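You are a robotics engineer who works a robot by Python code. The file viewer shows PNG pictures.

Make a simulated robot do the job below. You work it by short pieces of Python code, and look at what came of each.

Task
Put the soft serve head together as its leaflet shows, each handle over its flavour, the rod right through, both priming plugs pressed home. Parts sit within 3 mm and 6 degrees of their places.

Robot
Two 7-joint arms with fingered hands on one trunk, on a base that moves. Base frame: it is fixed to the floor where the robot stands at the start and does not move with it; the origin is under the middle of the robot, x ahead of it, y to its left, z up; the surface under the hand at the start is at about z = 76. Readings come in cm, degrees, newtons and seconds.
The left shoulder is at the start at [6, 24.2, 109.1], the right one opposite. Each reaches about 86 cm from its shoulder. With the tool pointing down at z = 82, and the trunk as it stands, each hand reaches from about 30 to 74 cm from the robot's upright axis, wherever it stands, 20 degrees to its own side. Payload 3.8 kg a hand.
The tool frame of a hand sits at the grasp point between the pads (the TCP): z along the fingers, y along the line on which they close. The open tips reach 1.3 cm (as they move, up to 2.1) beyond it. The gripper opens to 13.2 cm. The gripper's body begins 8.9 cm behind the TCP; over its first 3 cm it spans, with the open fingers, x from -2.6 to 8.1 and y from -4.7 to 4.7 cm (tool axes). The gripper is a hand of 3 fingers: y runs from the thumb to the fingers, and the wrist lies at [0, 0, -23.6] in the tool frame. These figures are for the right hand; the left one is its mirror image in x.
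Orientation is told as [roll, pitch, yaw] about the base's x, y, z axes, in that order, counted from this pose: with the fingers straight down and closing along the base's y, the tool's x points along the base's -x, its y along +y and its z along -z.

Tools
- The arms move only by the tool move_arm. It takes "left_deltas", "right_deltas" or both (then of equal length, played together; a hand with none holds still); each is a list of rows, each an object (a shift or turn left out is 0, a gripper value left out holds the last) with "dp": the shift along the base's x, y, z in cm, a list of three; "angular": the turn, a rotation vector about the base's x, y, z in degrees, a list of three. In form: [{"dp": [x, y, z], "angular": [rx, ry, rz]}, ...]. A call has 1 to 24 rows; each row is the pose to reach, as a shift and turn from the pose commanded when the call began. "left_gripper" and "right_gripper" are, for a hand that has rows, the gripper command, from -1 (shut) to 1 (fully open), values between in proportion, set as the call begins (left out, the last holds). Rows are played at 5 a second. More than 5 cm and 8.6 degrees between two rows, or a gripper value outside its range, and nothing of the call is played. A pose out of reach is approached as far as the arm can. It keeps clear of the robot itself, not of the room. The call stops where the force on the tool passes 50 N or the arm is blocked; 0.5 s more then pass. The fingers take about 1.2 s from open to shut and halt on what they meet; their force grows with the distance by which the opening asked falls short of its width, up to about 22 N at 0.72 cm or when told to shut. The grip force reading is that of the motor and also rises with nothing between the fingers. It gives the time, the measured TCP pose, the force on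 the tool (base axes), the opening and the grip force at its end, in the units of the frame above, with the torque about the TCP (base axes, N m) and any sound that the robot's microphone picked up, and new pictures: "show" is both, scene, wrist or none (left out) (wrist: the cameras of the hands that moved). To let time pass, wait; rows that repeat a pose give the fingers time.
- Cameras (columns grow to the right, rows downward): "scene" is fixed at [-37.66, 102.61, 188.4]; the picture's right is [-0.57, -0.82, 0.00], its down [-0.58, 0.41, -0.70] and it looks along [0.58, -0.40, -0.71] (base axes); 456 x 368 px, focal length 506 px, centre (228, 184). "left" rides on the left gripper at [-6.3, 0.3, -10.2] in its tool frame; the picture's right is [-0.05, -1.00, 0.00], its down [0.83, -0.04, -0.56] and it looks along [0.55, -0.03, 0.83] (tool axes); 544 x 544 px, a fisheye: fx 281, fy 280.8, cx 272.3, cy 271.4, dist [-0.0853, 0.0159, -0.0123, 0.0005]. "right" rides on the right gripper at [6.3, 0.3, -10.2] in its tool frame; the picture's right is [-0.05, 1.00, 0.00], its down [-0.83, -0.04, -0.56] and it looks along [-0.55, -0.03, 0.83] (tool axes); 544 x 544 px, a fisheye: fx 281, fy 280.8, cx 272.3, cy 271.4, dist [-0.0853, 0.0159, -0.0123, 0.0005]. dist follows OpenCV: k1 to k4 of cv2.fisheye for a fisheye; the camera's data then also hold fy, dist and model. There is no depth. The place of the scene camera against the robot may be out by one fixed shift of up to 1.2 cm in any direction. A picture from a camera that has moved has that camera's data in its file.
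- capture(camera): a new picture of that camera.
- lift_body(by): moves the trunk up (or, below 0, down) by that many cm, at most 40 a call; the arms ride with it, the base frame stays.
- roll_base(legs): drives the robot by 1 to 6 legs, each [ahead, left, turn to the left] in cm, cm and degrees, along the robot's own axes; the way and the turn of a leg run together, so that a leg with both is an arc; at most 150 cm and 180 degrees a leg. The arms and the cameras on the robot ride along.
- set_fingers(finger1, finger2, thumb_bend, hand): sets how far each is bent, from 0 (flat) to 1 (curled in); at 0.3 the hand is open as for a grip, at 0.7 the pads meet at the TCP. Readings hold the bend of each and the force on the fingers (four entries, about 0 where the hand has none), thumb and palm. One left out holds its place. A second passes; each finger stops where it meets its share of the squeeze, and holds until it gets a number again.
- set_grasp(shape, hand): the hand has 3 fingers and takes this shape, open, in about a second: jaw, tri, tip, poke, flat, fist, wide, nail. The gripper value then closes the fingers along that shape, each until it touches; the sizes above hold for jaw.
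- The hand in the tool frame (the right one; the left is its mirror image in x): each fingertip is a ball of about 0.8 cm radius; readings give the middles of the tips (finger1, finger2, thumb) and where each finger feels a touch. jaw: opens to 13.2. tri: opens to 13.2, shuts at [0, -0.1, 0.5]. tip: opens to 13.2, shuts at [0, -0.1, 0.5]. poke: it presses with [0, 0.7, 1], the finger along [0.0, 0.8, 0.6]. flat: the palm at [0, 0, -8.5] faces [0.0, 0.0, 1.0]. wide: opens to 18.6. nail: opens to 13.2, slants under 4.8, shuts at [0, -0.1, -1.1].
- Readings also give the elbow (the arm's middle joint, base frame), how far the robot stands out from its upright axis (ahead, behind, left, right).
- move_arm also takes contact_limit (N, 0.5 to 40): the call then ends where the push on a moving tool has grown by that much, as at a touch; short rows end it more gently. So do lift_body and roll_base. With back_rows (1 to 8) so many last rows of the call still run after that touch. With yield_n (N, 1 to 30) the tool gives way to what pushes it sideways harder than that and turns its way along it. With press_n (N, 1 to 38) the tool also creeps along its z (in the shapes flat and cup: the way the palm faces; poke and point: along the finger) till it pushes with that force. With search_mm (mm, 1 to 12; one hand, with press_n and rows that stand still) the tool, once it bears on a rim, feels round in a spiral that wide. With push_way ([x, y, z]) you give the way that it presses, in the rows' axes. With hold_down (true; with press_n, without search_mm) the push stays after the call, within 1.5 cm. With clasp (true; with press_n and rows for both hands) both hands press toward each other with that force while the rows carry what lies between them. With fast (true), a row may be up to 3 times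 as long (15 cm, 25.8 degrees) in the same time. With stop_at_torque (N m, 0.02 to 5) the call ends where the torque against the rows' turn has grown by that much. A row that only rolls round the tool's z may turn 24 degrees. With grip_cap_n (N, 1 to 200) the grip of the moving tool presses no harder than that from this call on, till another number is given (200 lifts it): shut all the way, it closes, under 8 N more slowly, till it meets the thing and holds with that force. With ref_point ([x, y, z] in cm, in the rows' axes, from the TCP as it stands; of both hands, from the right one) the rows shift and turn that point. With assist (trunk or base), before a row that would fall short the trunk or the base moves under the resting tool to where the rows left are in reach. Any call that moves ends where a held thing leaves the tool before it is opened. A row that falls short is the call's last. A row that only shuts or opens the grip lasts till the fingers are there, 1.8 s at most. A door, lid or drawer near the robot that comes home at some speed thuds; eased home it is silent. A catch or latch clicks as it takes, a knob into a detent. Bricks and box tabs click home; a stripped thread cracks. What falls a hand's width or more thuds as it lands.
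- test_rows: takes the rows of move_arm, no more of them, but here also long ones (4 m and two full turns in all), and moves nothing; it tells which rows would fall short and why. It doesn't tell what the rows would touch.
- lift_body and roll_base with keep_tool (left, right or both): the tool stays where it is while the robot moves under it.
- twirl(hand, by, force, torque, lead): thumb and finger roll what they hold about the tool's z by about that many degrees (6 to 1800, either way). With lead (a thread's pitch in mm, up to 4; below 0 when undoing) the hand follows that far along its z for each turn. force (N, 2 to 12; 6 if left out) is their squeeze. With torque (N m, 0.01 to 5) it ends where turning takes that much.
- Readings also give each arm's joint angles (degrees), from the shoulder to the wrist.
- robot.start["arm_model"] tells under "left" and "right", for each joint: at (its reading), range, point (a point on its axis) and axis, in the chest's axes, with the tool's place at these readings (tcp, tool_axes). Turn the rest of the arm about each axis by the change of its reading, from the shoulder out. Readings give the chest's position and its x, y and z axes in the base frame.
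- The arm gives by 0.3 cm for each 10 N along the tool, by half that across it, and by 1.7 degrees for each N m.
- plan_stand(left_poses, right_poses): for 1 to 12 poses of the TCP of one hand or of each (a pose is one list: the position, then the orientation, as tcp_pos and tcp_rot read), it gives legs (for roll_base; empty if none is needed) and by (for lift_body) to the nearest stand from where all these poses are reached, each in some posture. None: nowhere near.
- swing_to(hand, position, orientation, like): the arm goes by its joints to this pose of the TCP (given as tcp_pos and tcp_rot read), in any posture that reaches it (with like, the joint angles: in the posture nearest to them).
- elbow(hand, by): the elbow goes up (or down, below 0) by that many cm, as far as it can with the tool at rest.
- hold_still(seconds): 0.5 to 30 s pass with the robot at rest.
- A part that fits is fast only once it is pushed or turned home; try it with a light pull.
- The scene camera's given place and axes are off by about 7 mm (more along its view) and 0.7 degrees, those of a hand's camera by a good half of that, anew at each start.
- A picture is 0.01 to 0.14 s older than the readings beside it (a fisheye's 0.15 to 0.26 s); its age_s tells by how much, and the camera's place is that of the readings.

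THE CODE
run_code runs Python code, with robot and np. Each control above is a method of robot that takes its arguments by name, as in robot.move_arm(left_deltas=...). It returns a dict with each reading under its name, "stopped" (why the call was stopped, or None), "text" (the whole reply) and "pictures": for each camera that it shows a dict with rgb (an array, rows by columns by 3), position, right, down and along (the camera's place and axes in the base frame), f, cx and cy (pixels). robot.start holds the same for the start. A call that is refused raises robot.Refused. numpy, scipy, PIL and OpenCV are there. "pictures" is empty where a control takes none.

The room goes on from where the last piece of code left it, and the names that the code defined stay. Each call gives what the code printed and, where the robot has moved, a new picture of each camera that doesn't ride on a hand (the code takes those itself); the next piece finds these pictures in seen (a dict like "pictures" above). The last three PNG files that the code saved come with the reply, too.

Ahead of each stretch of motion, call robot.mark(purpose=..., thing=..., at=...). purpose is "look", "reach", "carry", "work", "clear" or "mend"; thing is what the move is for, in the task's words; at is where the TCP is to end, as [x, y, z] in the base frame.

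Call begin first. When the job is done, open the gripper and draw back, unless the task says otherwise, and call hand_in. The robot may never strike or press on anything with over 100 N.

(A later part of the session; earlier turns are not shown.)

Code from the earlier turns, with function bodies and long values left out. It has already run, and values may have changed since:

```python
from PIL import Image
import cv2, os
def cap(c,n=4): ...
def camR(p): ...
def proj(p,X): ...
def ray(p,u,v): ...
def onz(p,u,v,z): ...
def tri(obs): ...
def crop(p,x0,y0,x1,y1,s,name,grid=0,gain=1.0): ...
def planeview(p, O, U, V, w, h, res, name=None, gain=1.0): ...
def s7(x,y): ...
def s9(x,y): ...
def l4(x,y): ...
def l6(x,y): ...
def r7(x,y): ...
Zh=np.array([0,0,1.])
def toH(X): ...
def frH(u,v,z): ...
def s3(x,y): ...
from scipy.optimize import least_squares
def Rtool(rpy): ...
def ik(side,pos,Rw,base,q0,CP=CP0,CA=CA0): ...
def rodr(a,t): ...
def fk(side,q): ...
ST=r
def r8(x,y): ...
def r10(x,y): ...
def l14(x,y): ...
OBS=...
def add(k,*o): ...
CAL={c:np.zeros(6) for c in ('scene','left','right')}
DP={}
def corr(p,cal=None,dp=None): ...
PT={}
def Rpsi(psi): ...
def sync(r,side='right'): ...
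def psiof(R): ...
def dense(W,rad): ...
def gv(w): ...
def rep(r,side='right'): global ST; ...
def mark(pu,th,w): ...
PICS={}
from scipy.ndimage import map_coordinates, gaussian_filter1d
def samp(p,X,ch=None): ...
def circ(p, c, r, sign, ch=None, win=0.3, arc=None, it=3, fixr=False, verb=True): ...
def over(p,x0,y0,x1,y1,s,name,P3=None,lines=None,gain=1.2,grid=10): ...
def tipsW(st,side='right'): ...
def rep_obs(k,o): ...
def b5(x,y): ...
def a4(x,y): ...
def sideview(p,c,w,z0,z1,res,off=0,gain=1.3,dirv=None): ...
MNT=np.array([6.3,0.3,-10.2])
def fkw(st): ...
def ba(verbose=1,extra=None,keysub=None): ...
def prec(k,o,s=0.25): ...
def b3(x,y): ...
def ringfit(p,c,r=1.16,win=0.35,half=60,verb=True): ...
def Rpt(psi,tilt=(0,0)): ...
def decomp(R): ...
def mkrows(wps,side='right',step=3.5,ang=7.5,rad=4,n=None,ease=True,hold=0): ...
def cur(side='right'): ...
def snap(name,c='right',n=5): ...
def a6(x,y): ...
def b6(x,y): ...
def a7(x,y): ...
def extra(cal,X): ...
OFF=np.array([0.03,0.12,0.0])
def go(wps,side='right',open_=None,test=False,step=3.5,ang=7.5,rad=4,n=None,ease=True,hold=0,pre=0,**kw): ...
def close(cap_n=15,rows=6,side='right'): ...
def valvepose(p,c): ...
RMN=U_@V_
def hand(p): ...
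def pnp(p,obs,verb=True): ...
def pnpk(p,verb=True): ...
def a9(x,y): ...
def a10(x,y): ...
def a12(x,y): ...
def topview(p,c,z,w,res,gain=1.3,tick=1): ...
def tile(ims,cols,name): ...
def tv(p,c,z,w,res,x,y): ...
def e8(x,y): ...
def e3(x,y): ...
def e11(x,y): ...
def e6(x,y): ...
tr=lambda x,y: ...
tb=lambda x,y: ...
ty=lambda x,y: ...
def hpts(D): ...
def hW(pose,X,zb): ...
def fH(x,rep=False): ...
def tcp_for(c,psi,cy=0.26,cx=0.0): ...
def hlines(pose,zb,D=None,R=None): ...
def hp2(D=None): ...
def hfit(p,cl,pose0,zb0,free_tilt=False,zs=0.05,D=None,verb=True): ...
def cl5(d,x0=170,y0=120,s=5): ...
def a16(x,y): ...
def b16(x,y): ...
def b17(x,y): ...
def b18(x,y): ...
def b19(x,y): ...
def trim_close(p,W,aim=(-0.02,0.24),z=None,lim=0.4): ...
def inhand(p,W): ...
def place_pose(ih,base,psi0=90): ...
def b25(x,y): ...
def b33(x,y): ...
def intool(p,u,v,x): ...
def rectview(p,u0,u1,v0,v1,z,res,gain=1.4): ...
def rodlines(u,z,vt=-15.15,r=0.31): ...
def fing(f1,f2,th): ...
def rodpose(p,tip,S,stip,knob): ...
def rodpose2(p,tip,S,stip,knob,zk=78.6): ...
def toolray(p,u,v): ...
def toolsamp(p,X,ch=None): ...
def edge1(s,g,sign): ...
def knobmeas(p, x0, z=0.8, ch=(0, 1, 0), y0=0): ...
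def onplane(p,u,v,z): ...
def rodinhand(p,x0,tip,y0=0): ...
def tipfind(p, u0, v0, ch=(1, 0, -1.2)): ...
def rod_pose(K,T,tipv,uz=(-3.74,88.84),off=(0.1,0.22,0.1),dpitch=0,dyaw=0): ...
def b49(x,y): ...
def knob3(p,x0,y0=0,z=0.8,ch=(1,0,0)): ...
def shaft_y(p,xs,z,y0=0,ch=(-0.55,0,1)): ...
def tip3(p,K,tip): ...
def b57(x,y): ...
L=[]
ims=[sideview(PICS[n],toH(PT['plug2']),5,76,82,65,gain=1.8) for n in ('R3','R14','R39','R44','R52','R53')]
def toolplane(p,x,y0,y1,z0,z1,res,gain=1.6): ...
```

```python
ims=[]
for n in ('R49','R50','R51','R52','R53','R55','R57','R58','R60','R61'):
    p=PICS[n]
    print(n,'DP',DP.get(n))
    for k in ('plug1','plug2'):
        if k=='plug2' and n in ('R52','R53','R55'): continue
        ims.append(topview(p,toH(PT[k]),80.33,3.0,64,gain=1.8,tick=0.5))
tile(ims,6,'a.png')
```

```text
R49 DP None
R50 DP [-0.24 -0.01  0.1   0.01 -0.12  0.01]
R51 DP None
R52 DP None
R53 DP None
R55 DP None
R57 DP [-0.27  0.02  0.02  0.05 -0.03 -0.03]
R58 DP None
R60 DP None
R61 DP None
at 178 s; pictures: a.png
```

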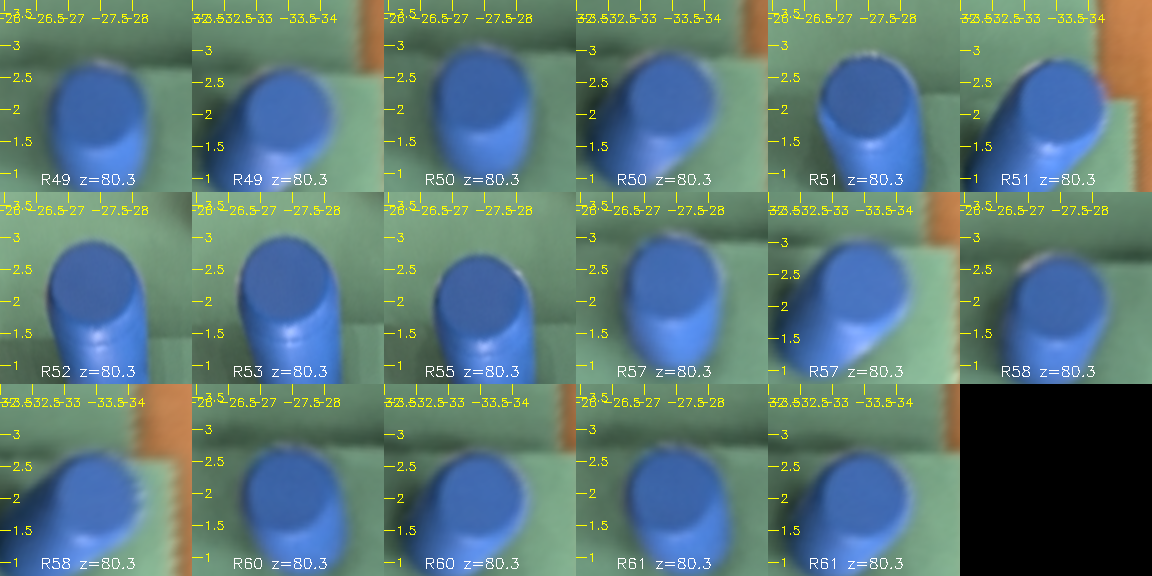

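```python
mark('reach','first priming plug',(2.2,-27.42,80.1))
r=go([(-2.77,-17,87.6,90),(2.2,-27.42,84.5,90)],rad=3)
r=robot.set_grasp(shape='jaw',hand='right'); rep(r)
p=snap('R64'); s=snap('S64','scene')
Image.fromarray(cv2.resize(np.clip(p['rgb']*1.2,0,255).astype(np.uint8),None,fx=2,fy=2,interpolation=cv2.INTER_CUBIC)).save('a.png')
tile([topview(p,toH(PT[k]),80.33,3.0,150,gain=1.8,tick=0.5) for k in ('plug1','plug2')],2,'b.png')
```

```text
t 180.0 stopped: None | uvz [  2.03 -27.07  84.33] rot [0.2, 0.2, 112.4] psi 90.1 | F [-0.32 -0.52 -0.4 ] T [ 0.01  0.01 -0.02] | w 0.8 gf 0.1
   ff [0.1, 0.0, 0.0, 0.0, 0.0, 0.0] tips [[1.13, 1.24, -1.13], [-1.23, 1.22, -0.96], [-0.04, -1.33, -1.19]] q [98.2, 62.4, -72.3, 94.4, 89.8, -85.5, -126.2]
    ["right joints allow a turn about the tool's z of: [290.0, -40.0]"]
   read-cmd [-0.17  0.35 -0.17]
t 180.9 stopped: None | uvz [  2.01 -27.01  84.36] rot [0.2, 0.3, 112.4] psi 90.1 | F [-0.17 -0.69  1.2 ] T [0.   0.01 0.  ] | w 12.25 gf 0.2
   ff [0.0, 0.0, 0.0, 0.0, 0.0, 0.1] tips [[1.2, 7.22, 0.6], [-1.19, 7.13, 0.59], [-0.03, -7.13, 0.48]] q [98.3, 62.4, -72.3, 94.5, 89.7, -85.5, -126.1]
at 181 s; pictures: scene, a.png, b.png
```

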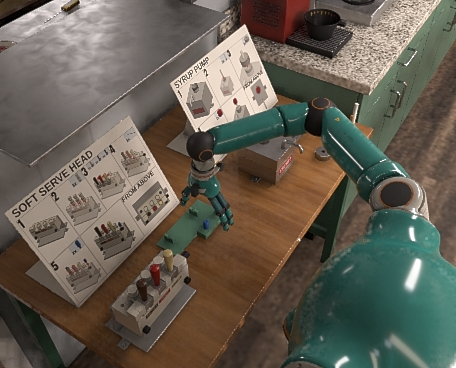

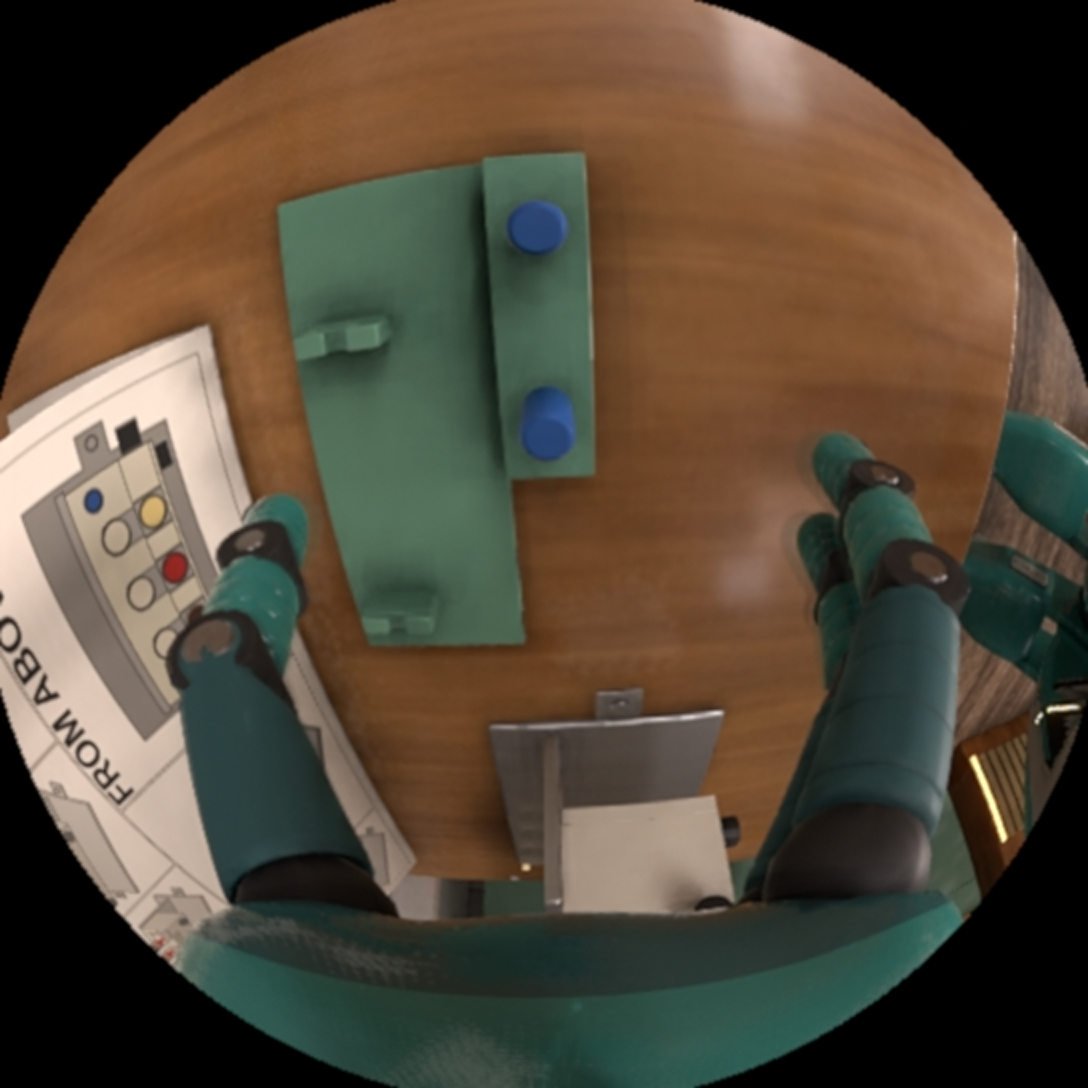

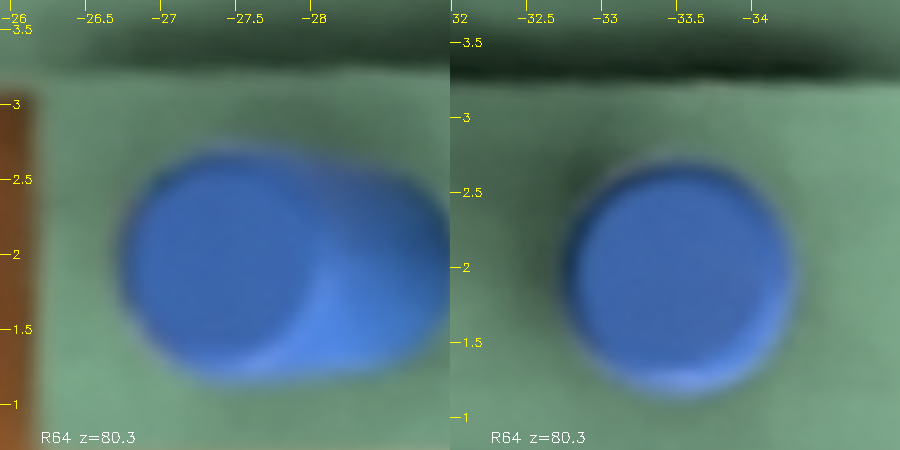

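```python
r=go([(2.24,-27.56,80.1,90)],open_=3.0,n=7,hold=2)
p=snap('R65')
def inhand_top(p,c0,ztop,r0=0.64,verb=True):
    # plug top in tool coordinates, given its height in the base frame
    o=circ(p,(c0[0],c0[1],ztop),r0,-1,ch=(0,0,1),win=0.15,arc=(200,340),fixr=True,verb=verb)
    X=onz(corr(p),o[1],o[2],ztop); h,R=hand(p); return o,R.T@(X-h)
tile([topview(p,(1.95,-27.42),80.33,4.0,150,gain=1.8,tick=0.5)],1,'b.png')
over(p,190,200,360,340,6,'a.png',P3={},gain=1.5)
print(inhand_top(p,(1.95,-27.42),80.33)[1])
```

```text
t 183.4 stopped: None | uvz [  2.29 -27.47  79.92] rot [0.2, 0.3, 112.4] psi 90.1 | F [-0.65 -0.27  0.9 ] T [-0.01 -0.01  0.03] | w 3.04 gf 0.1
   ff [0.0, 0.0, 0.1, 0.0, 0.1, 0.0] tips [[1.21, 2.22, 0.48], [-1.1, 2.14, 0.54], [0.02, -2.38, 0.42]] q [94.2, 60.6, -73.5, 92.4, 86.3, -81.6, -127.3]
    ["right joints allow a turn about the tool's z of: [300.0, -40.0]"]
   read-cmd [ 0.05  0.09 -0.18]
R65 circle [  2.13 -27.38  80.33] r 0.640 px [280.36 269.53] mad 0.012
[-0.25  0.22 -0.27]
at 183 s; pictures: scene, b.png, a.png
```

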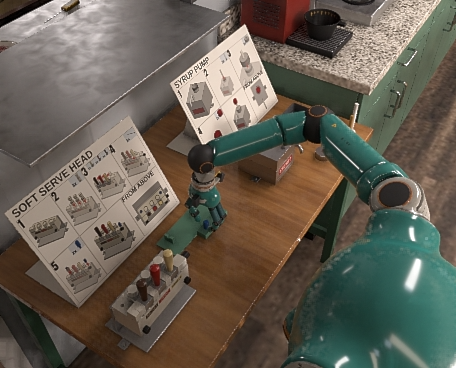

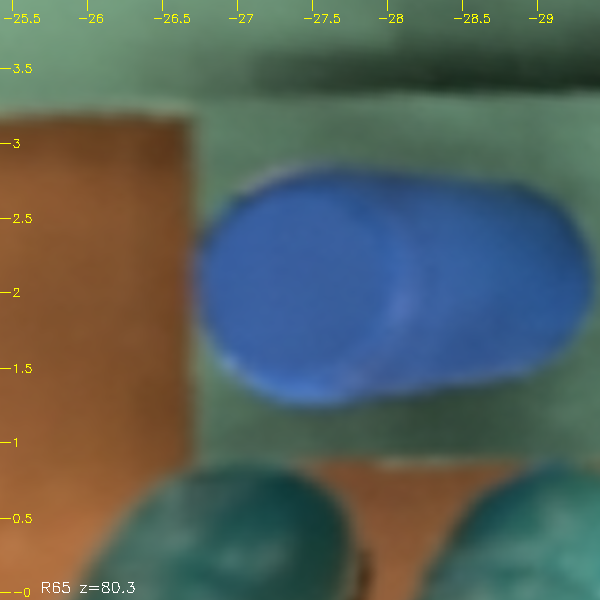

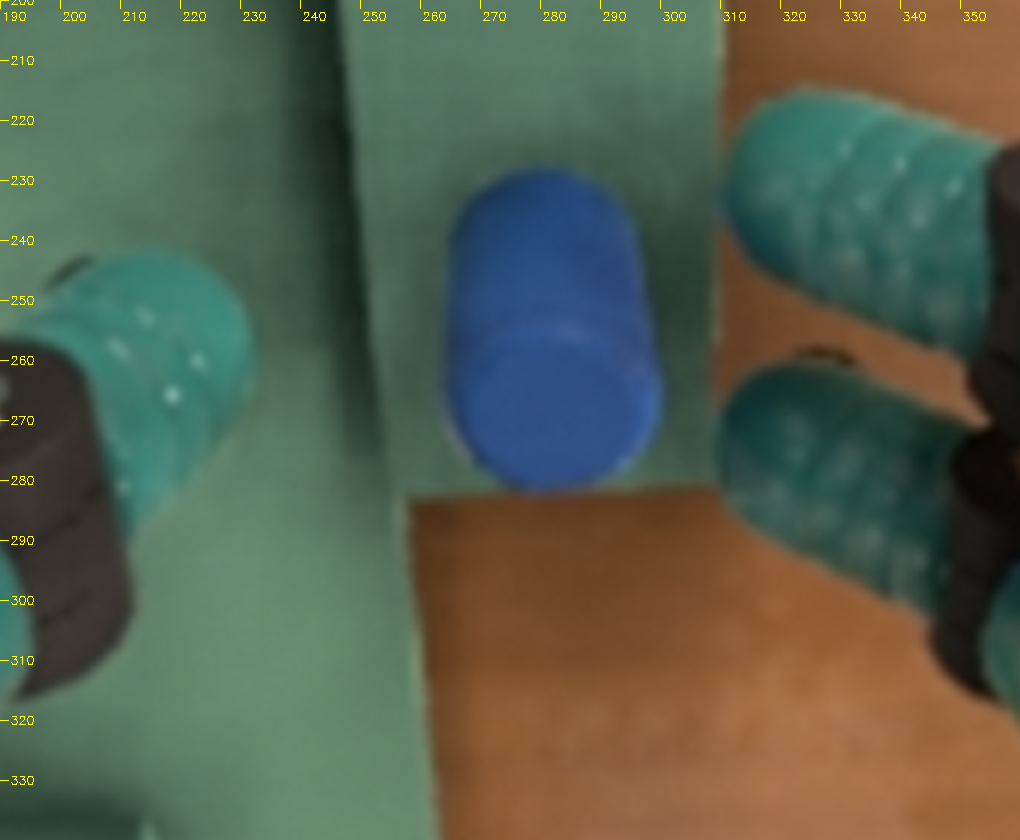

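```python
p=PICS['R65']; h,R=hand(p); q=corr(p)
print('hand',toH(h))
def ballline(p,c,r=0.8):
    h,R=hand(p); q=corr(p); C=h+R@np.array(c); d=C-q['position']; L=np.linalg.norm(d); d/=L
    a=np.cross(d,Zh); a/=np.linalg.norm(a); b=np.cross(d,a); t=np.linspace(0,2*np.pi,60)[:,None]
    return C+(a*np.cos(t)+b*np.sin(t))*r*L/np.sqrt(L*L-r*r)
def ring(c,r,z): 
    t=np.linspace(0,2*np.pi,60); return np.array([frH(c[0]+r*np.cos(a),c[1]+r*np.sin(a),z) for a in t])
T=np.array(p['st']['right_fingertips'])
Tn=np.array([[1.2,2.2,0.52],[-1.2,2.2,0.52],[0,-2.35,0.42]])
lines=[ballline(p,t+[0.17,0,0]) for t in Tn]+[ring((2.13,-27.38),0.64,80.33),ring((2.13,-27.38),0.79,80.03),ring((2.13,-27.38),0.79,77.75)]
over(p,190,200,360,310,6.5,'a.png',P3={},lines=lines,gain=1.6)
for (uu,vv),z in (((327,232),0.52),((326,276.5),0.52),((214,259),0.42)):
    o,d=toolray(p,uu,vv); print(o+d*(z-o[2])/d[2])
```

```text
hand [  2.35 -27.63  80.06]
[1.12 2.36 0.52]
[-1.29  2.44  0.52]
[ 0.03 -2.83  0.42]
at 183 s; pictures: a.png
```

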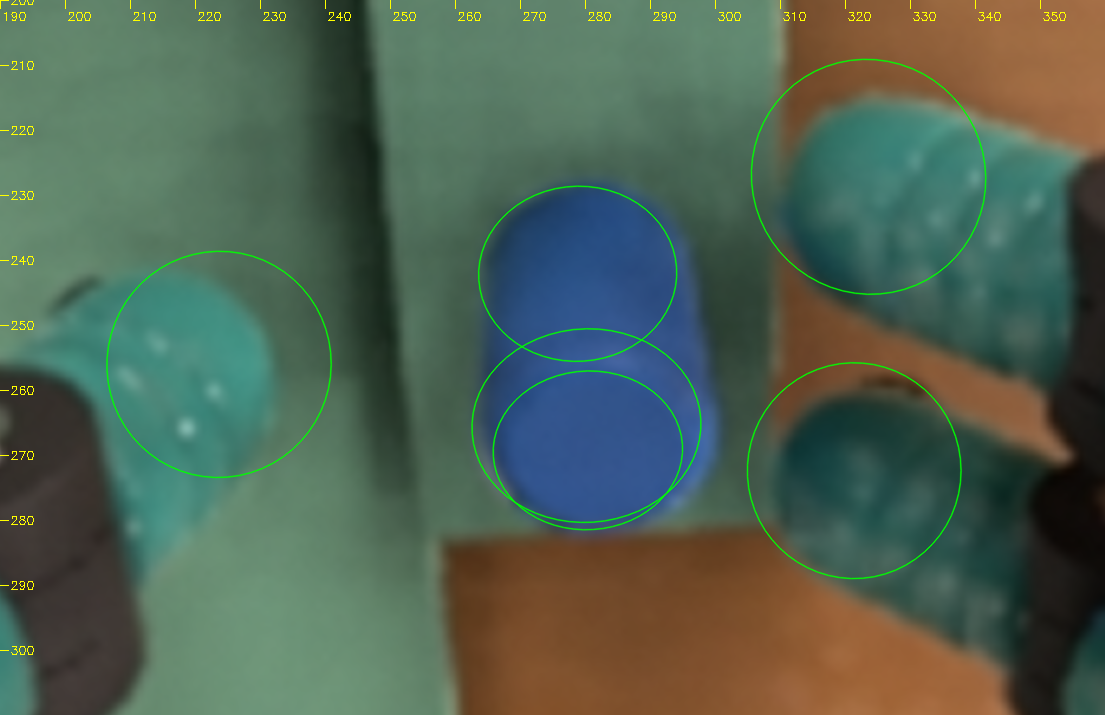

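```python
p=snap('R66'); h,R=hand(p); print('hand',toH(h),p['age_s'])
lines=[ballline(p,t) for t in Tn]
over(p,190,200,360,310,6.5,'a.png',P3={},lines=lines,gain=1.6)
print(inhand_top(p,(2.13,-27.4),80.33)[1])
# earlier closed grips, for comparison
tile([over(PICS[n],200,190,360,330,3.5,None,P3={},lines=[ballline(PICS[n],t) for t in PICS[n]['st']['right_fingertips']],gain=1.6) for n in ('R6','R9','R16','R40')],2,'b.png')
```

```text
hand [  2.35 -27.63  80.06] 0.225
R66 circle [  2.13 -27.38  80.33] r 0.640 px [280.47 269.52] mad 0.006
[-0.25  0.23 -0.27]
at 183 s; pictures: a.png, b.png
```

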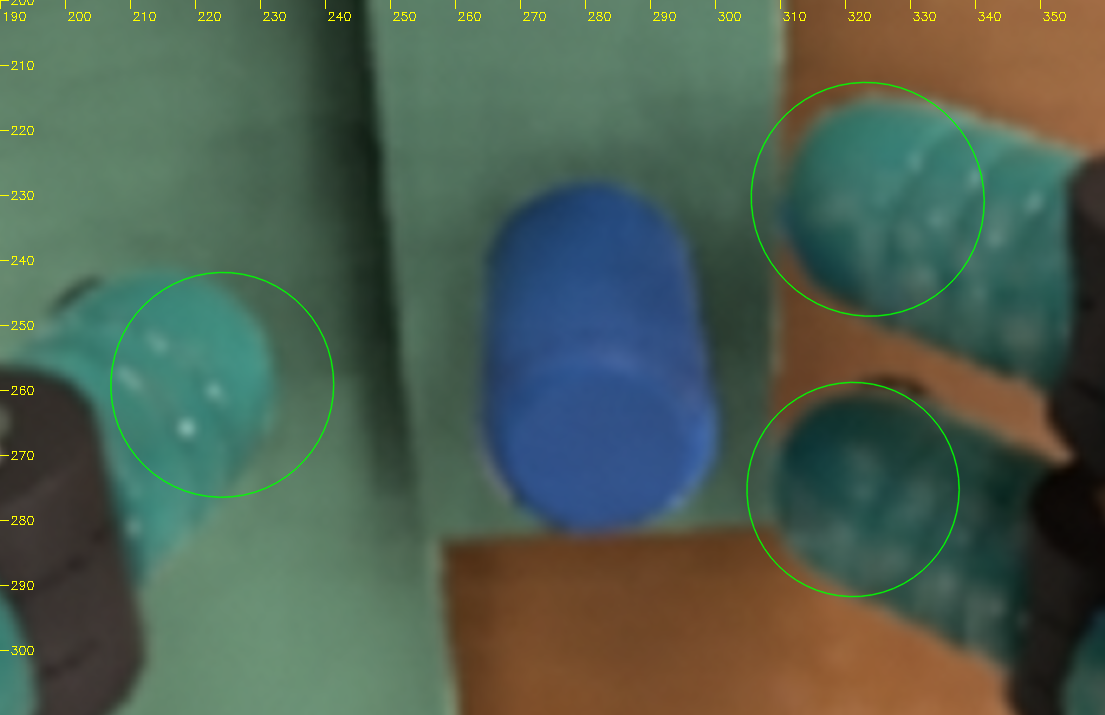

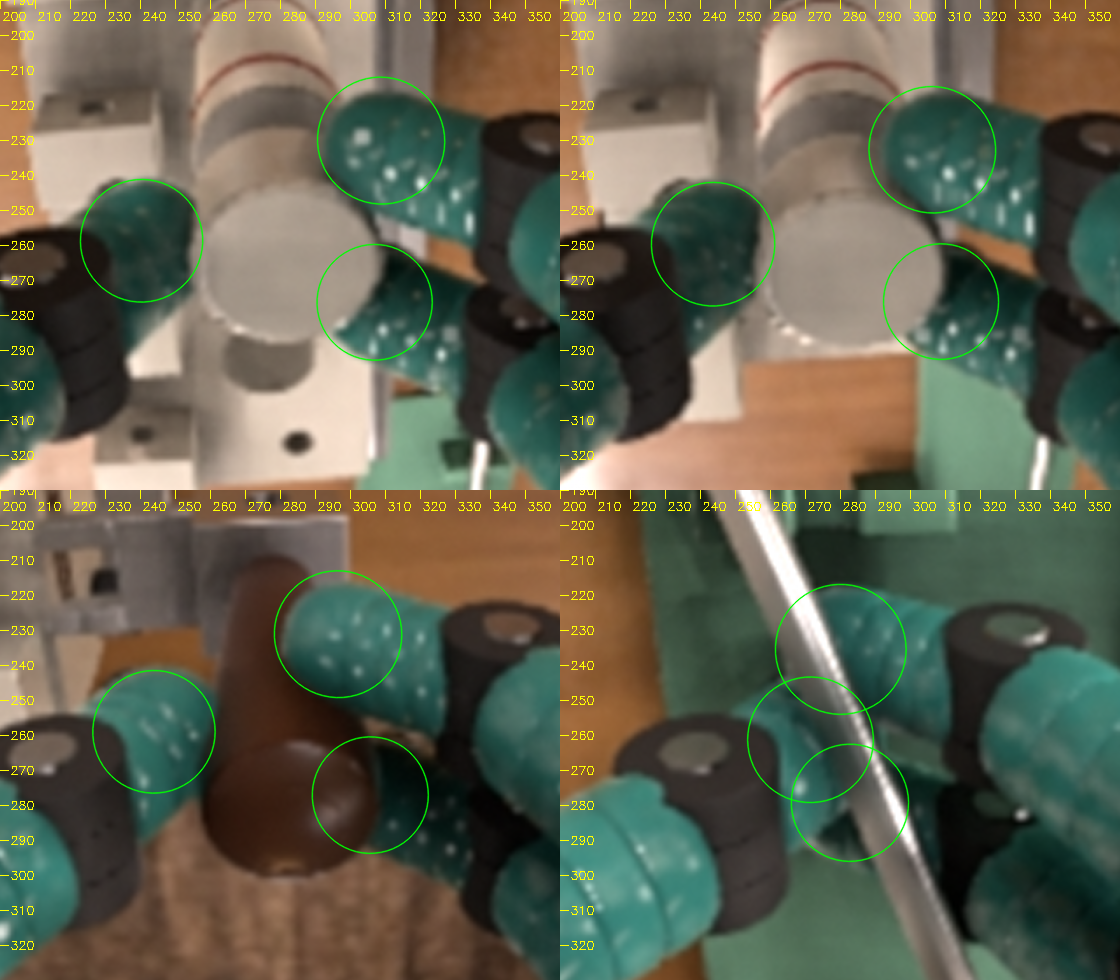

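```python
r=go([(2.24,-27.27,80.1,90)],open_=2.2,n=2,ease=False,hold=2)
p=snap('R67'); h,R=hand(p); print('hand',toH(h),p['age_s'])
lines=[ballline(p,t) for t in ST['right_fingertips']]
over(p,190,200,360,310,6.5,'a.png',P3={},lines=lines,gain=1.6)
print(inhand_top(p,(2.13,-27.4),80.33)[1])
```

```text
t 184.4 stopped: None | uvz [  2.2  -27.18  80.04] rot [0.2, 0.3, 112.4] psi 90.1 | F [-0.05  0.67 -0.1 ] T [ 0.01 -0.02  0.03] | w 2.1 gf 0.0
   ff [0.0, 0.0, 0.1, 0.1, 0.1, 0.1] tips [[1.22, 1.88, 0.6], [-1.24, 1.94, 0.66], [0.02, -2.08, 0.55]] q [94.3, 60.3, -73.5, 92.7, 86.2, -81.8, -126.6]
    ["right joints allow a turn about the tool's z of: [300.0, -40.0]"]
   read-cmd [-0.04  0.09 -0.06]
hand [  2.21 -27.17  80.2 ] 0.237
R67 circle [  2.11 -27.29  80.33] r 0.640 px [277.2  260.79] mad 0.005
[ 0.12  0.1  -0.13]
at 184 s; pictures: scene, a.png
```

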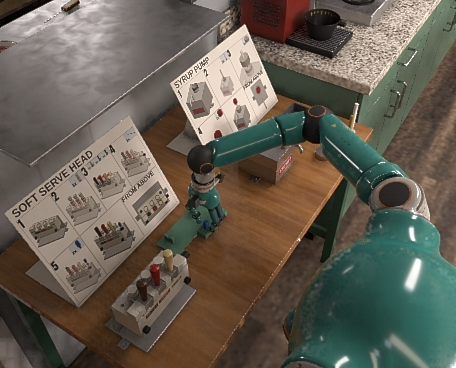

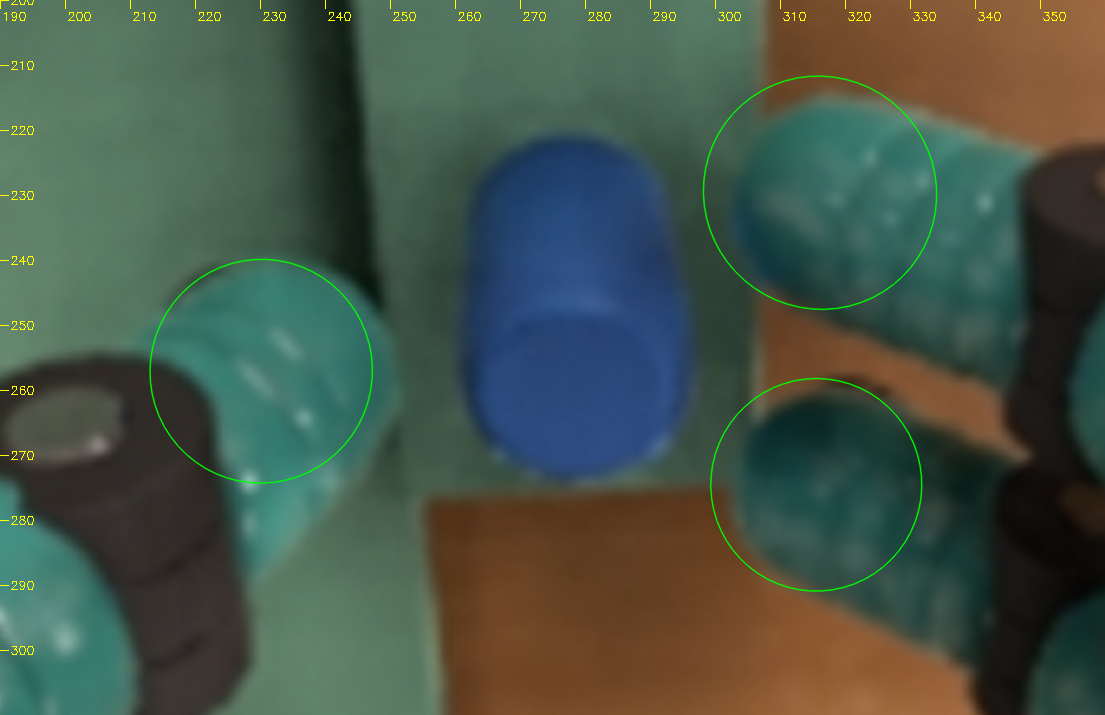

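```python
def toolcirc(p,c,r,sign,ch=None,arc=(0,360),fixz=True,win=0.25,it=3):
    c=np.array(c,float); A=np.radians(np.arange(arc[0],arc[1],5)); h,R=hand(p); o=R.T@(corr(p)['position']-h)
    r0=r
    for k in range(it):
        rr=r+np.linspace(-win,win,41)
        X=c+rr[None,:,None]*np.stack([np.cos(A),np.sin(A),0*A],1)[:,None,:]
        g=toolsamp(p,X,ch); d=-sign*np.gradient(gaussian_filter1d(g,1.5,axis=1,mode='nearest'),axis=1)
        j=d[:,1:-1].argmax(1)+1; i=np.arange(len(A)); a,b,cc=d[i,j-1],d[i,j],d[i,j+1]
        re=rr[j]+np.clip((a-cc)/(2*(a-2*b+cc)-1e-9),-1,1)*(rr[1]-rr[0]); wt=np.clip(b/np.percentile(b,70),0,1)
        P=np.stack([re*np.cos(A),re*np.sin(A)],1)
        s=least_squares(lambda x:wt*(np.linalg.norm(P-x[:2],axis=1)-x[2]),[0,0,r],loss='cauchy',f_scale=0.02)
        c[:2]+=s.x[:2]; r=s.x[2]; win=max(0.12,win*0.7)
    return c,r,o+(c-o)*r0/r,np.median(np.abs(s.fun))
for n in ('R3','R4','R5','R6','R7','R8','R9','R10','R11','R12','R13'):
    p=PICS[n]; T=np.array(p['st']['right_fingertips'])
    c,r_,c2,m=toolcirc(p,(0,0.3,-0.3),1.15,+1,arc=(90,290))
    print(n,'w',p['st']['right_grip_width'],'tips',T.tolist(),'y1-y2 %.2f'%(T[0,1]-T[1,1]),'| at z=-0.3',c,'r %.3f'%r_,'-> 3D',c2,'mad %.3f'%m, 'cmd z', None if p['cmd'] is None else round(p['cmd'][0][2],2))
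```

```text
R3 w 3.53 tips [[1.18, 2.51, 0.58], [-1.25, 2.59, 0.57], [0.03, -2.58, 0.37]] y1-y2 -0.08 | at z=-0.3 [ 0.25  0.09 -0.3 ] r 1.112 -> 3D [0.04 0.09 0.05] mad 0.010 cmd z 84.2
Traceback (most recent call last):
  File "code111", line 17, in <module>
    print(n,'w',p['st']['right_grip_width'],'tips',T.tolist(),'y1-y2 %.2f'%(T[0,1]-T[1,1]),'| at z=-0.3',c,'r %.3f'%r_,'-> 3D',c2,'mad %.3f'%m, 'cmd z', None if p['cmd'] is None else round(p['cmd'][0][2],2))
                                                                                                                                                                 ~^^^^^^^
KeyError: 'cmd'
at 184 s; pictures: none, as the robot has not moved
```

```python
ims=[]
for n in ('R3','R4','R5','R6','R7','R8','R9','R10','R11','R12','R13'):
    p=PICS[n]
    if 'st' not in p: continue
    T=np.array(p['st']['right_fingertips'])
    c,r_,c2,m=toolcirc(p,(0,0.3,-0.3),1.15,+1,arc=(90,290))
    h,R=hand(p); uv=proj(corr(p),h+R@c)
    print(n,'w',p['st']['right_grip_width'],'y',T[:,1],'y1-y2 %.2f'%(T[0,1]-T[1,1]),'| z=-0.3:',c,'r %.3f'%r_,'3D',c2,'mad %.3f'%m,'px',uv,'tcp z',p['st']['right_tcp_pos'][2])
print(toH(PT['vA_top']),toH(PT['vB_top']),toH(PT['vC_top']))
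```

```text
R3 w 3.53 y [ 2.51  2.59 -2.58] y1-y2 -0.08 | z=-0.3: [ 0.25  0.09 -0.3 ] r 1.112 3D [0.04 0.09 0.05] mad 0.010 px [277.04 260.27] tcp z 84.2
R4 w 1.8 y [ 1.56  1.48 -1.91] y1-y2 0.08 | z=-0.3: [ 0.01  0.2  -0.3 ] r 1.199 3D [ 0.27  0.2  -0.72] mad 0.010 px [279.72 264.97] tcp z 84.17
R5 w 1.7 y [ 1.56  1.5  -1.56] y1-y2 0.06 | z=-0.3: [-0.1   0.34 -0.3 ] r 1.138 3D [-0.17  0.34 -0.19] mad 0.010 px [282.93 266.95] tcp z 84.15
R6 w 1.6 y [ 1.54  1.5  -1.58] y1-y2 0.04 | z=-0.3: [-0.05  0.28 -0.3 ] r 1.192 3D [ 0.19  0.27 -0.66] mad 0.009 px [281.49 266.  ] tcp z 97.03
R7 w 1.6 y [ 1.54  1.5  -1.6 ] y1-y2 0.04 | z=-0.3: [-0.11  0.24 -0.3 ] r 1.167 3D [-0.02  0.24 -0.45] mad 0.013 px [280.81 267.25] tcp z 90.27
R8 w 4.19 y [ 2.92  2.96 -2.97] y1-y2 -0.04 | z=-0.3: [-0.15  0.25 -0.3 ] r 1.115 3D [-0.36  0.26  0.03] mad 0.014 px [281.08 267.99] tcp z 84.01
R9 w 1.66 y [ 1.43  1.59 -1.42] y1-y2 -0.16 | z=-0.3: [-0.31  0.31 -0.3 ] r 1.171 3D [-0.18  0.3  -0.49] mad 0.022 px [282.34 270.92] tcp z 96.73
R10 w 1.56 y [ 1.43  1.59 -1.45] y1-y2 -0.16 | z=-0.3: [-0.27  0.33 -0.3 ] r 1.156 3D [-0.23  0.33 -0.36] mad 0.011 px [282.93 270.14] tcp z 90.33
R11 w 4.2 y [ 2.91  2.9  -3.07] y1-y2 0.01 | z=-0.3: [-0.2   0.26 -0.3 ] r 1.137 3D [-0.27  0.26 -0.18] mad 0.009 px [281.18 268.85] tcp z 83.98
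R12 w 1.5 y [ 1.49  1.63 -1.56] y1-y2 -0.14 | z=-0.3: [-0.12  0.36 -0.3 ] r 1.216 3D [ 0.24  0.35 -0.86] mad 0.007 px [283.56 267.33] tcp z 96.43
R13 w 1.54 y [ 1.5   1.63 -1.56] y1-y2 -0.13 | z=-0.3: [-0.17  0.33 -0.3 ] r 1.192 3D [ 0.07  0.32 -0.66] mad 0.009 px [282.76 268.29] tcp z 90.23
[-12.23 -15.56  84.41] [-13.62 -28.55  84.42] [-16.92 -47.48  84.42]
at 184 s; pictures: none, as the robot has not moved
```

```python
r=go([(2.32,-27.46,80.08,90)],n=1,ease=False,hold=3)
p=snap('R68'); h,R=hand(p); print('hand',toH(h),p['age_s'])
over(p,190,200,360,310,6.5,'a.png',P3={},gain=1.6)
print(inhand_top(p,(2.13,-27.35),80.33)[1])
```

```text
t 185.3 stopped: None | uvz [  2.33 -27.29  79.9 ] rot [0.2, 0.3, 112.4] psi 90.1 | F [-1.05  0.86  0.1 ] T [-0.04  0.02  0.  ] | w 2.09 gf 0.0
   ff [0.0, 0.0, 0.1, 0.0, 0.0, 0.0] tips [[1.2, 1.91, 0.51], [-1.24, 1.94, 0.66], [0.02, -2.08, 0.55]] q [94.2, 60.4, -73.5, 92.4, 86.2, -81.7, -127.0]
    ["right joints allow a turn about the tool's z of: [300.0, -40.0]"]
   read-cmd [ 0.01  0.17 -0.18]
hand [  2.25 -27.37  79.96] 0.237
R68 circle [  2.04 -27.43  80.33] r 0.640 px [279.96 264.9 ] mad 0.007
[ 0.06  0.21 -0.37]
at 185 s; pictures: scene, a.png
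```

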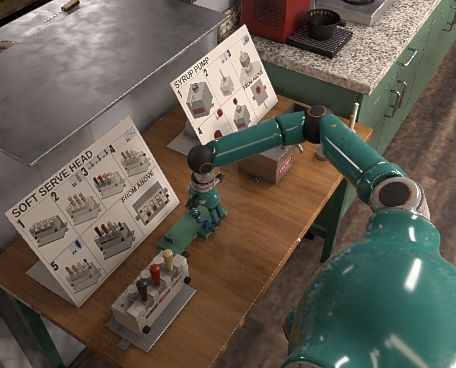

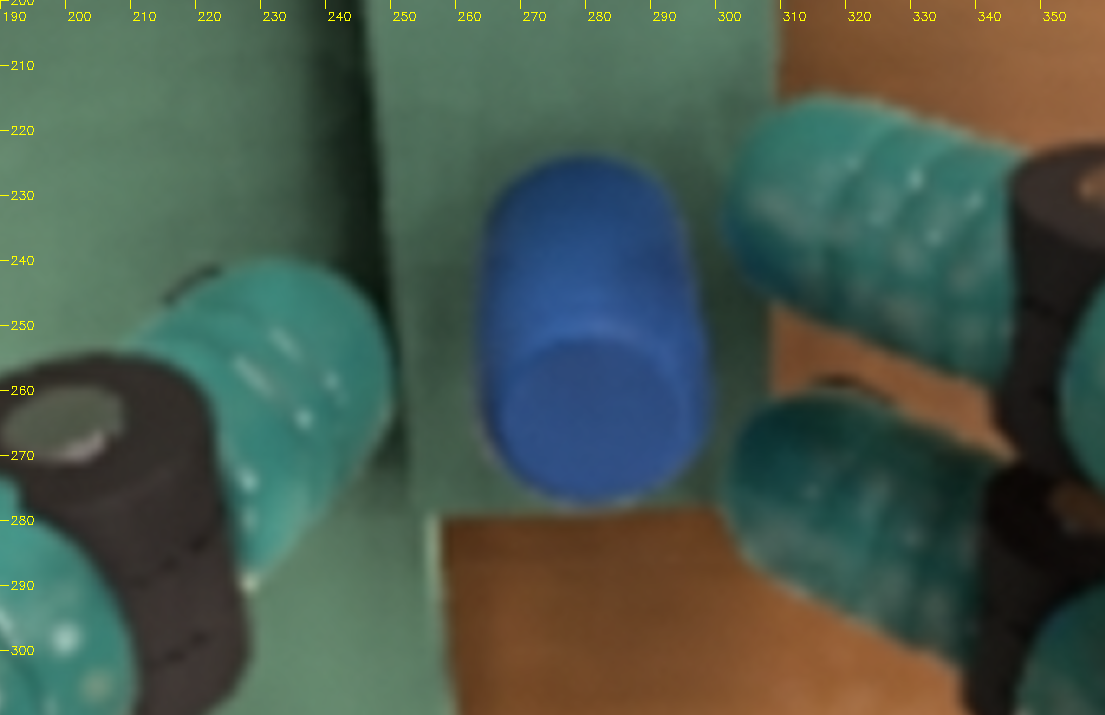

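```python
r=close(8,6)
p=snap('R69')
over(p,190,200,360,310,6.5,'a.png',P3={},gain=1.6)
print(inhand_top(p,(2.04,-27.43),80.33)[1])
```

```text
t 187.1 stopped: None | uvz [  2.33 -27.28  79.95] rot [0.2, 0.3, 112.4] psi 90.1 | F [-0.45 -0.03  0.1 ] T [0.03 0.01 0.  ] | w 0.42 gf 6.1
   ff [3.6, 2.6, 0.1, 0.0, 6.5, 0.0] tips [[1.26, 1.25, 0.63], [-1.24, 0.93, 0.53], [-0.01, -1.25, 0.46]] q [94.2, 60.4, -73.5, 92.4, 86.2, -81.8, -127.0]
    ["right joints allow a turn about the tool's z of: [300.0, -40.0]"]
   touch [[0.75, 0.79, 0.63], [-0.54, 0.66, 0.53], [0.19, -0.54, 0.46]]
R69 circle [  1.96 -27.39  80.33] r 0.640 px [281.84 265.13] mad 0.009
[ 0.02  0.29 -0.33]
at 187 s; pictures: scene, a.png
```

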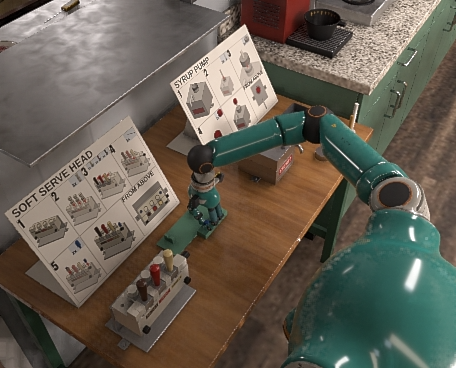

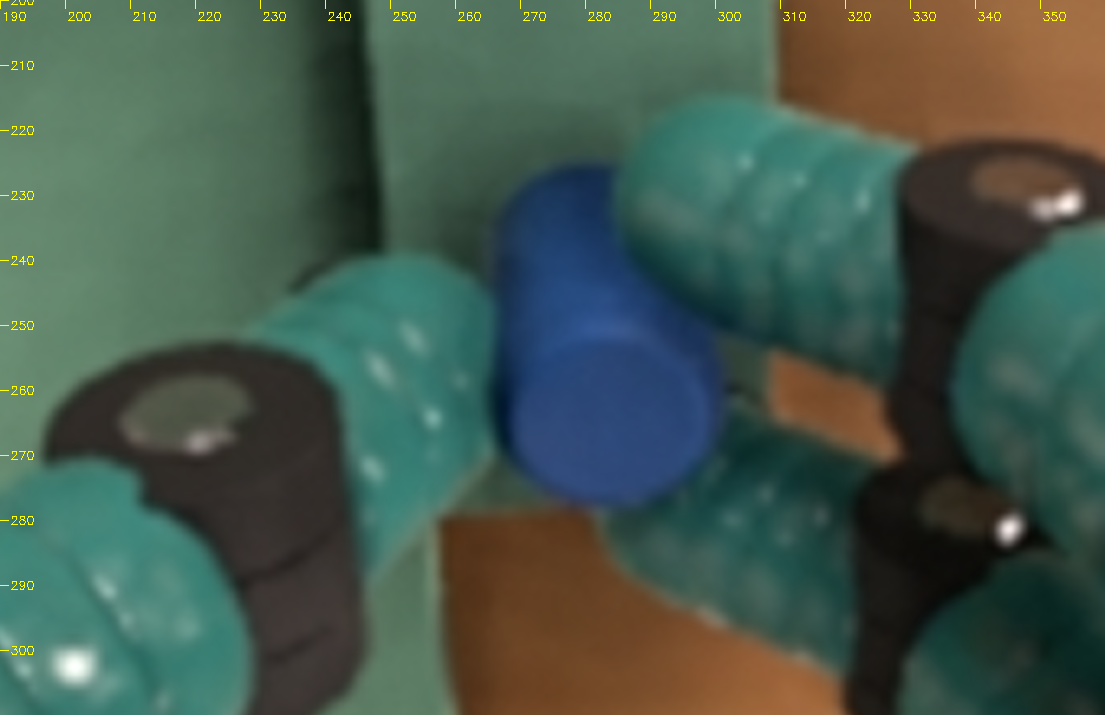

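```python
mark('carry','first priming plug',(0.6,-7.7,90.3))
r=go([(2.32,-27.46,84.0,90)],n=7,hold=2)
p=snap('R70'); s=snap('S70','scene')
over(p,190,160,360,310,6,'a.png',P3={},gain=1.6)
crop(s,170,170,250,250,11,'b.png',10,1.4)
```

```text
t 189.0 stopped: None | uvz [  2.12 -27.47  83.93] rot [0.2, 0.3, 112.4] psi 90.1 | F [0.15 0.37 0.  ] T [0.   0.03 0.05] | w 0.42 gf 5.4
   ff [3.7, 2.6, 0.0, 0.0, 6.4, 0.0] tips [[1.26, 1.25, 0.63], [-1.24, 0.93, 0.53], [-0.01, -1.25, 0.46]] q [97.8, 62.4, -72.7, 93.9, 89.5, -84.9, -126.8]
    ["right joints allow a turn about the tool's z of: [300.0, -40.0]"]
   read-cmd [-0.2  -0.01 -0.07]
   touch [[0.67, 0.8, 0.63], [-0.6, 0.56, 0.5], [0.09, -0.48, 0.52]]
at 189 s; pictures: scene, a.png, b.png
```

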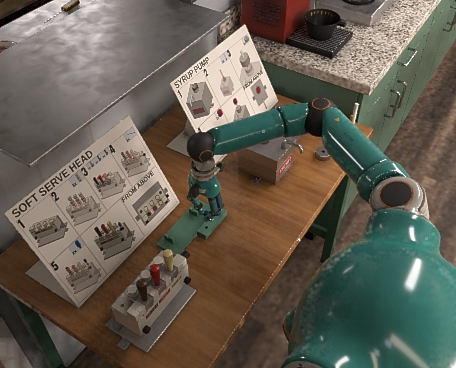

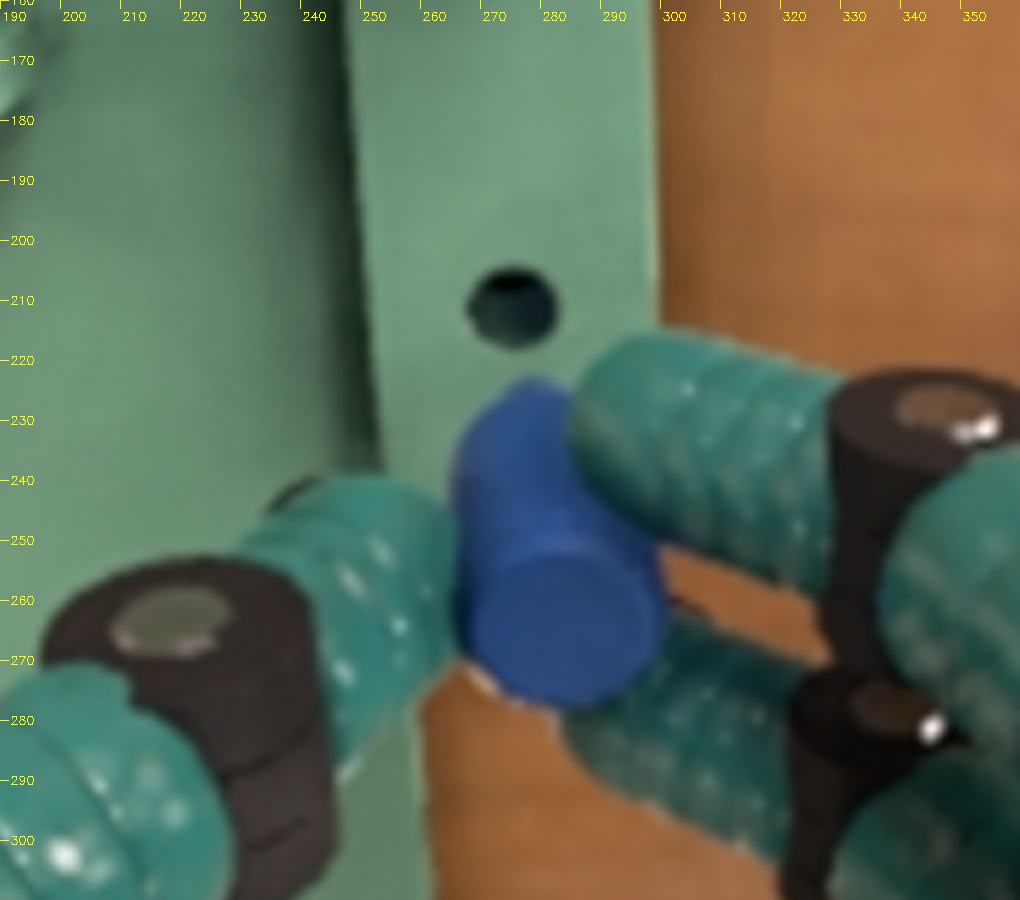

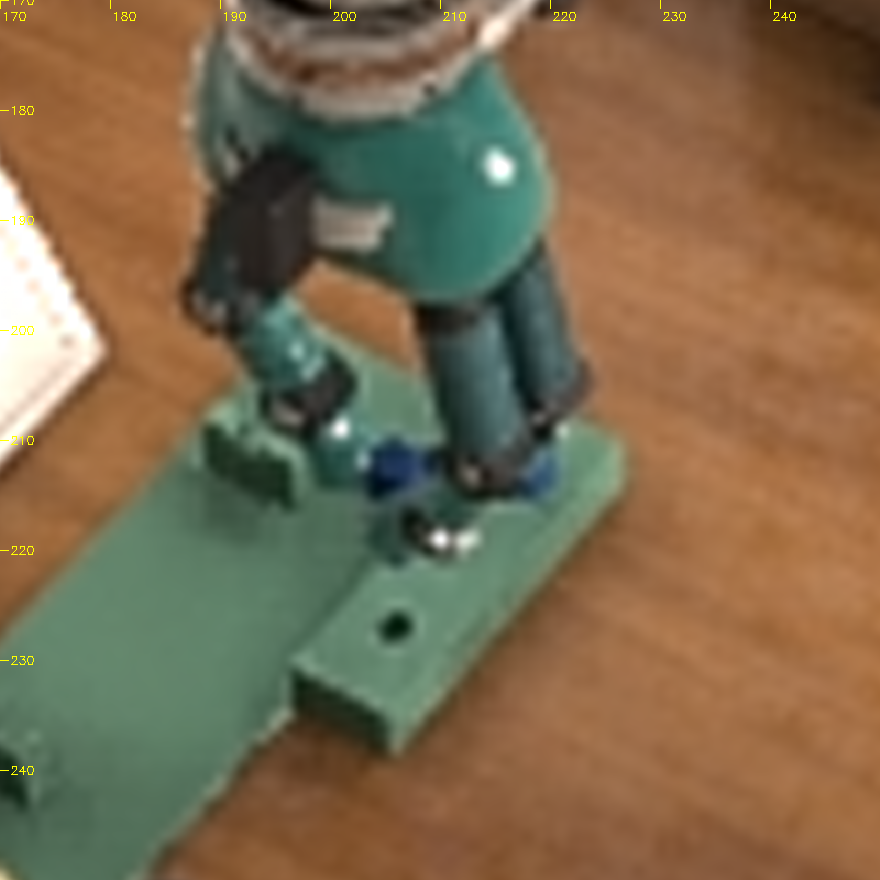

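```python
t=tcp_for((0.37,-7.59),122,0.28,0.05)-np.array([0.1,0.2]); print(t)
wp=[(2.0,-25.5,91,95),(0.8,-11,96.2,120),(t[0],t[1],95.5,122),(t[0],t[1],93.4,122)]
go(wp,test=True,step=2.6,rad=3)
r=go(wp,step=2.6,rad=3,hold=3)
p=snap('R71'); s=snap('S71','scene')
over(p,190,160,360,310,6,'a.png',P3={'h':PT['holeR']},gain=1.4)
crop(s,130,200,220,290,10,'b.png',10,1.4)
```

```text
[ 0.48 -7.6 ]
13 every row is in reach
right fingertips at the last pose, as now bent (base frame): [[32.1, 71.4, 92.8], [30.3, 72.9, 92.9], [32.5, 74.0, 92.9]]
t 192.3 stopped: None | uvz [ 0.44 -7.56 93.28] rot [0.0, 0.5, 144.2] psi 121.9 | F [ 0.05 -0.67 -0.8 ] T [ 0.01  0.01 -0.01] | w 0.42 gf 5.5
   ff [3.7, 2.8, 0.1, 0.0, 6.1, 0.1] tips [[1.26, 1.25, 0.63], [-1.24, 0.93, 0.53], [0.0, -1.21, 0.46]] q [114.0, 37.1, -70.5, 83.1, 93.7, -95.2, -140.9]
    ["right joints allow a turn about the tool's z of: [310.0, -30.0]"]
   read-cmd [-0.04  0.04 -0.12]
   touch [[0.56, 0.82, 0.63], [-0.64, 0.61, 0.54], [0.06, -0.54, 0.53]]
at 192 s; pictures: scene, a.png, b.png
```

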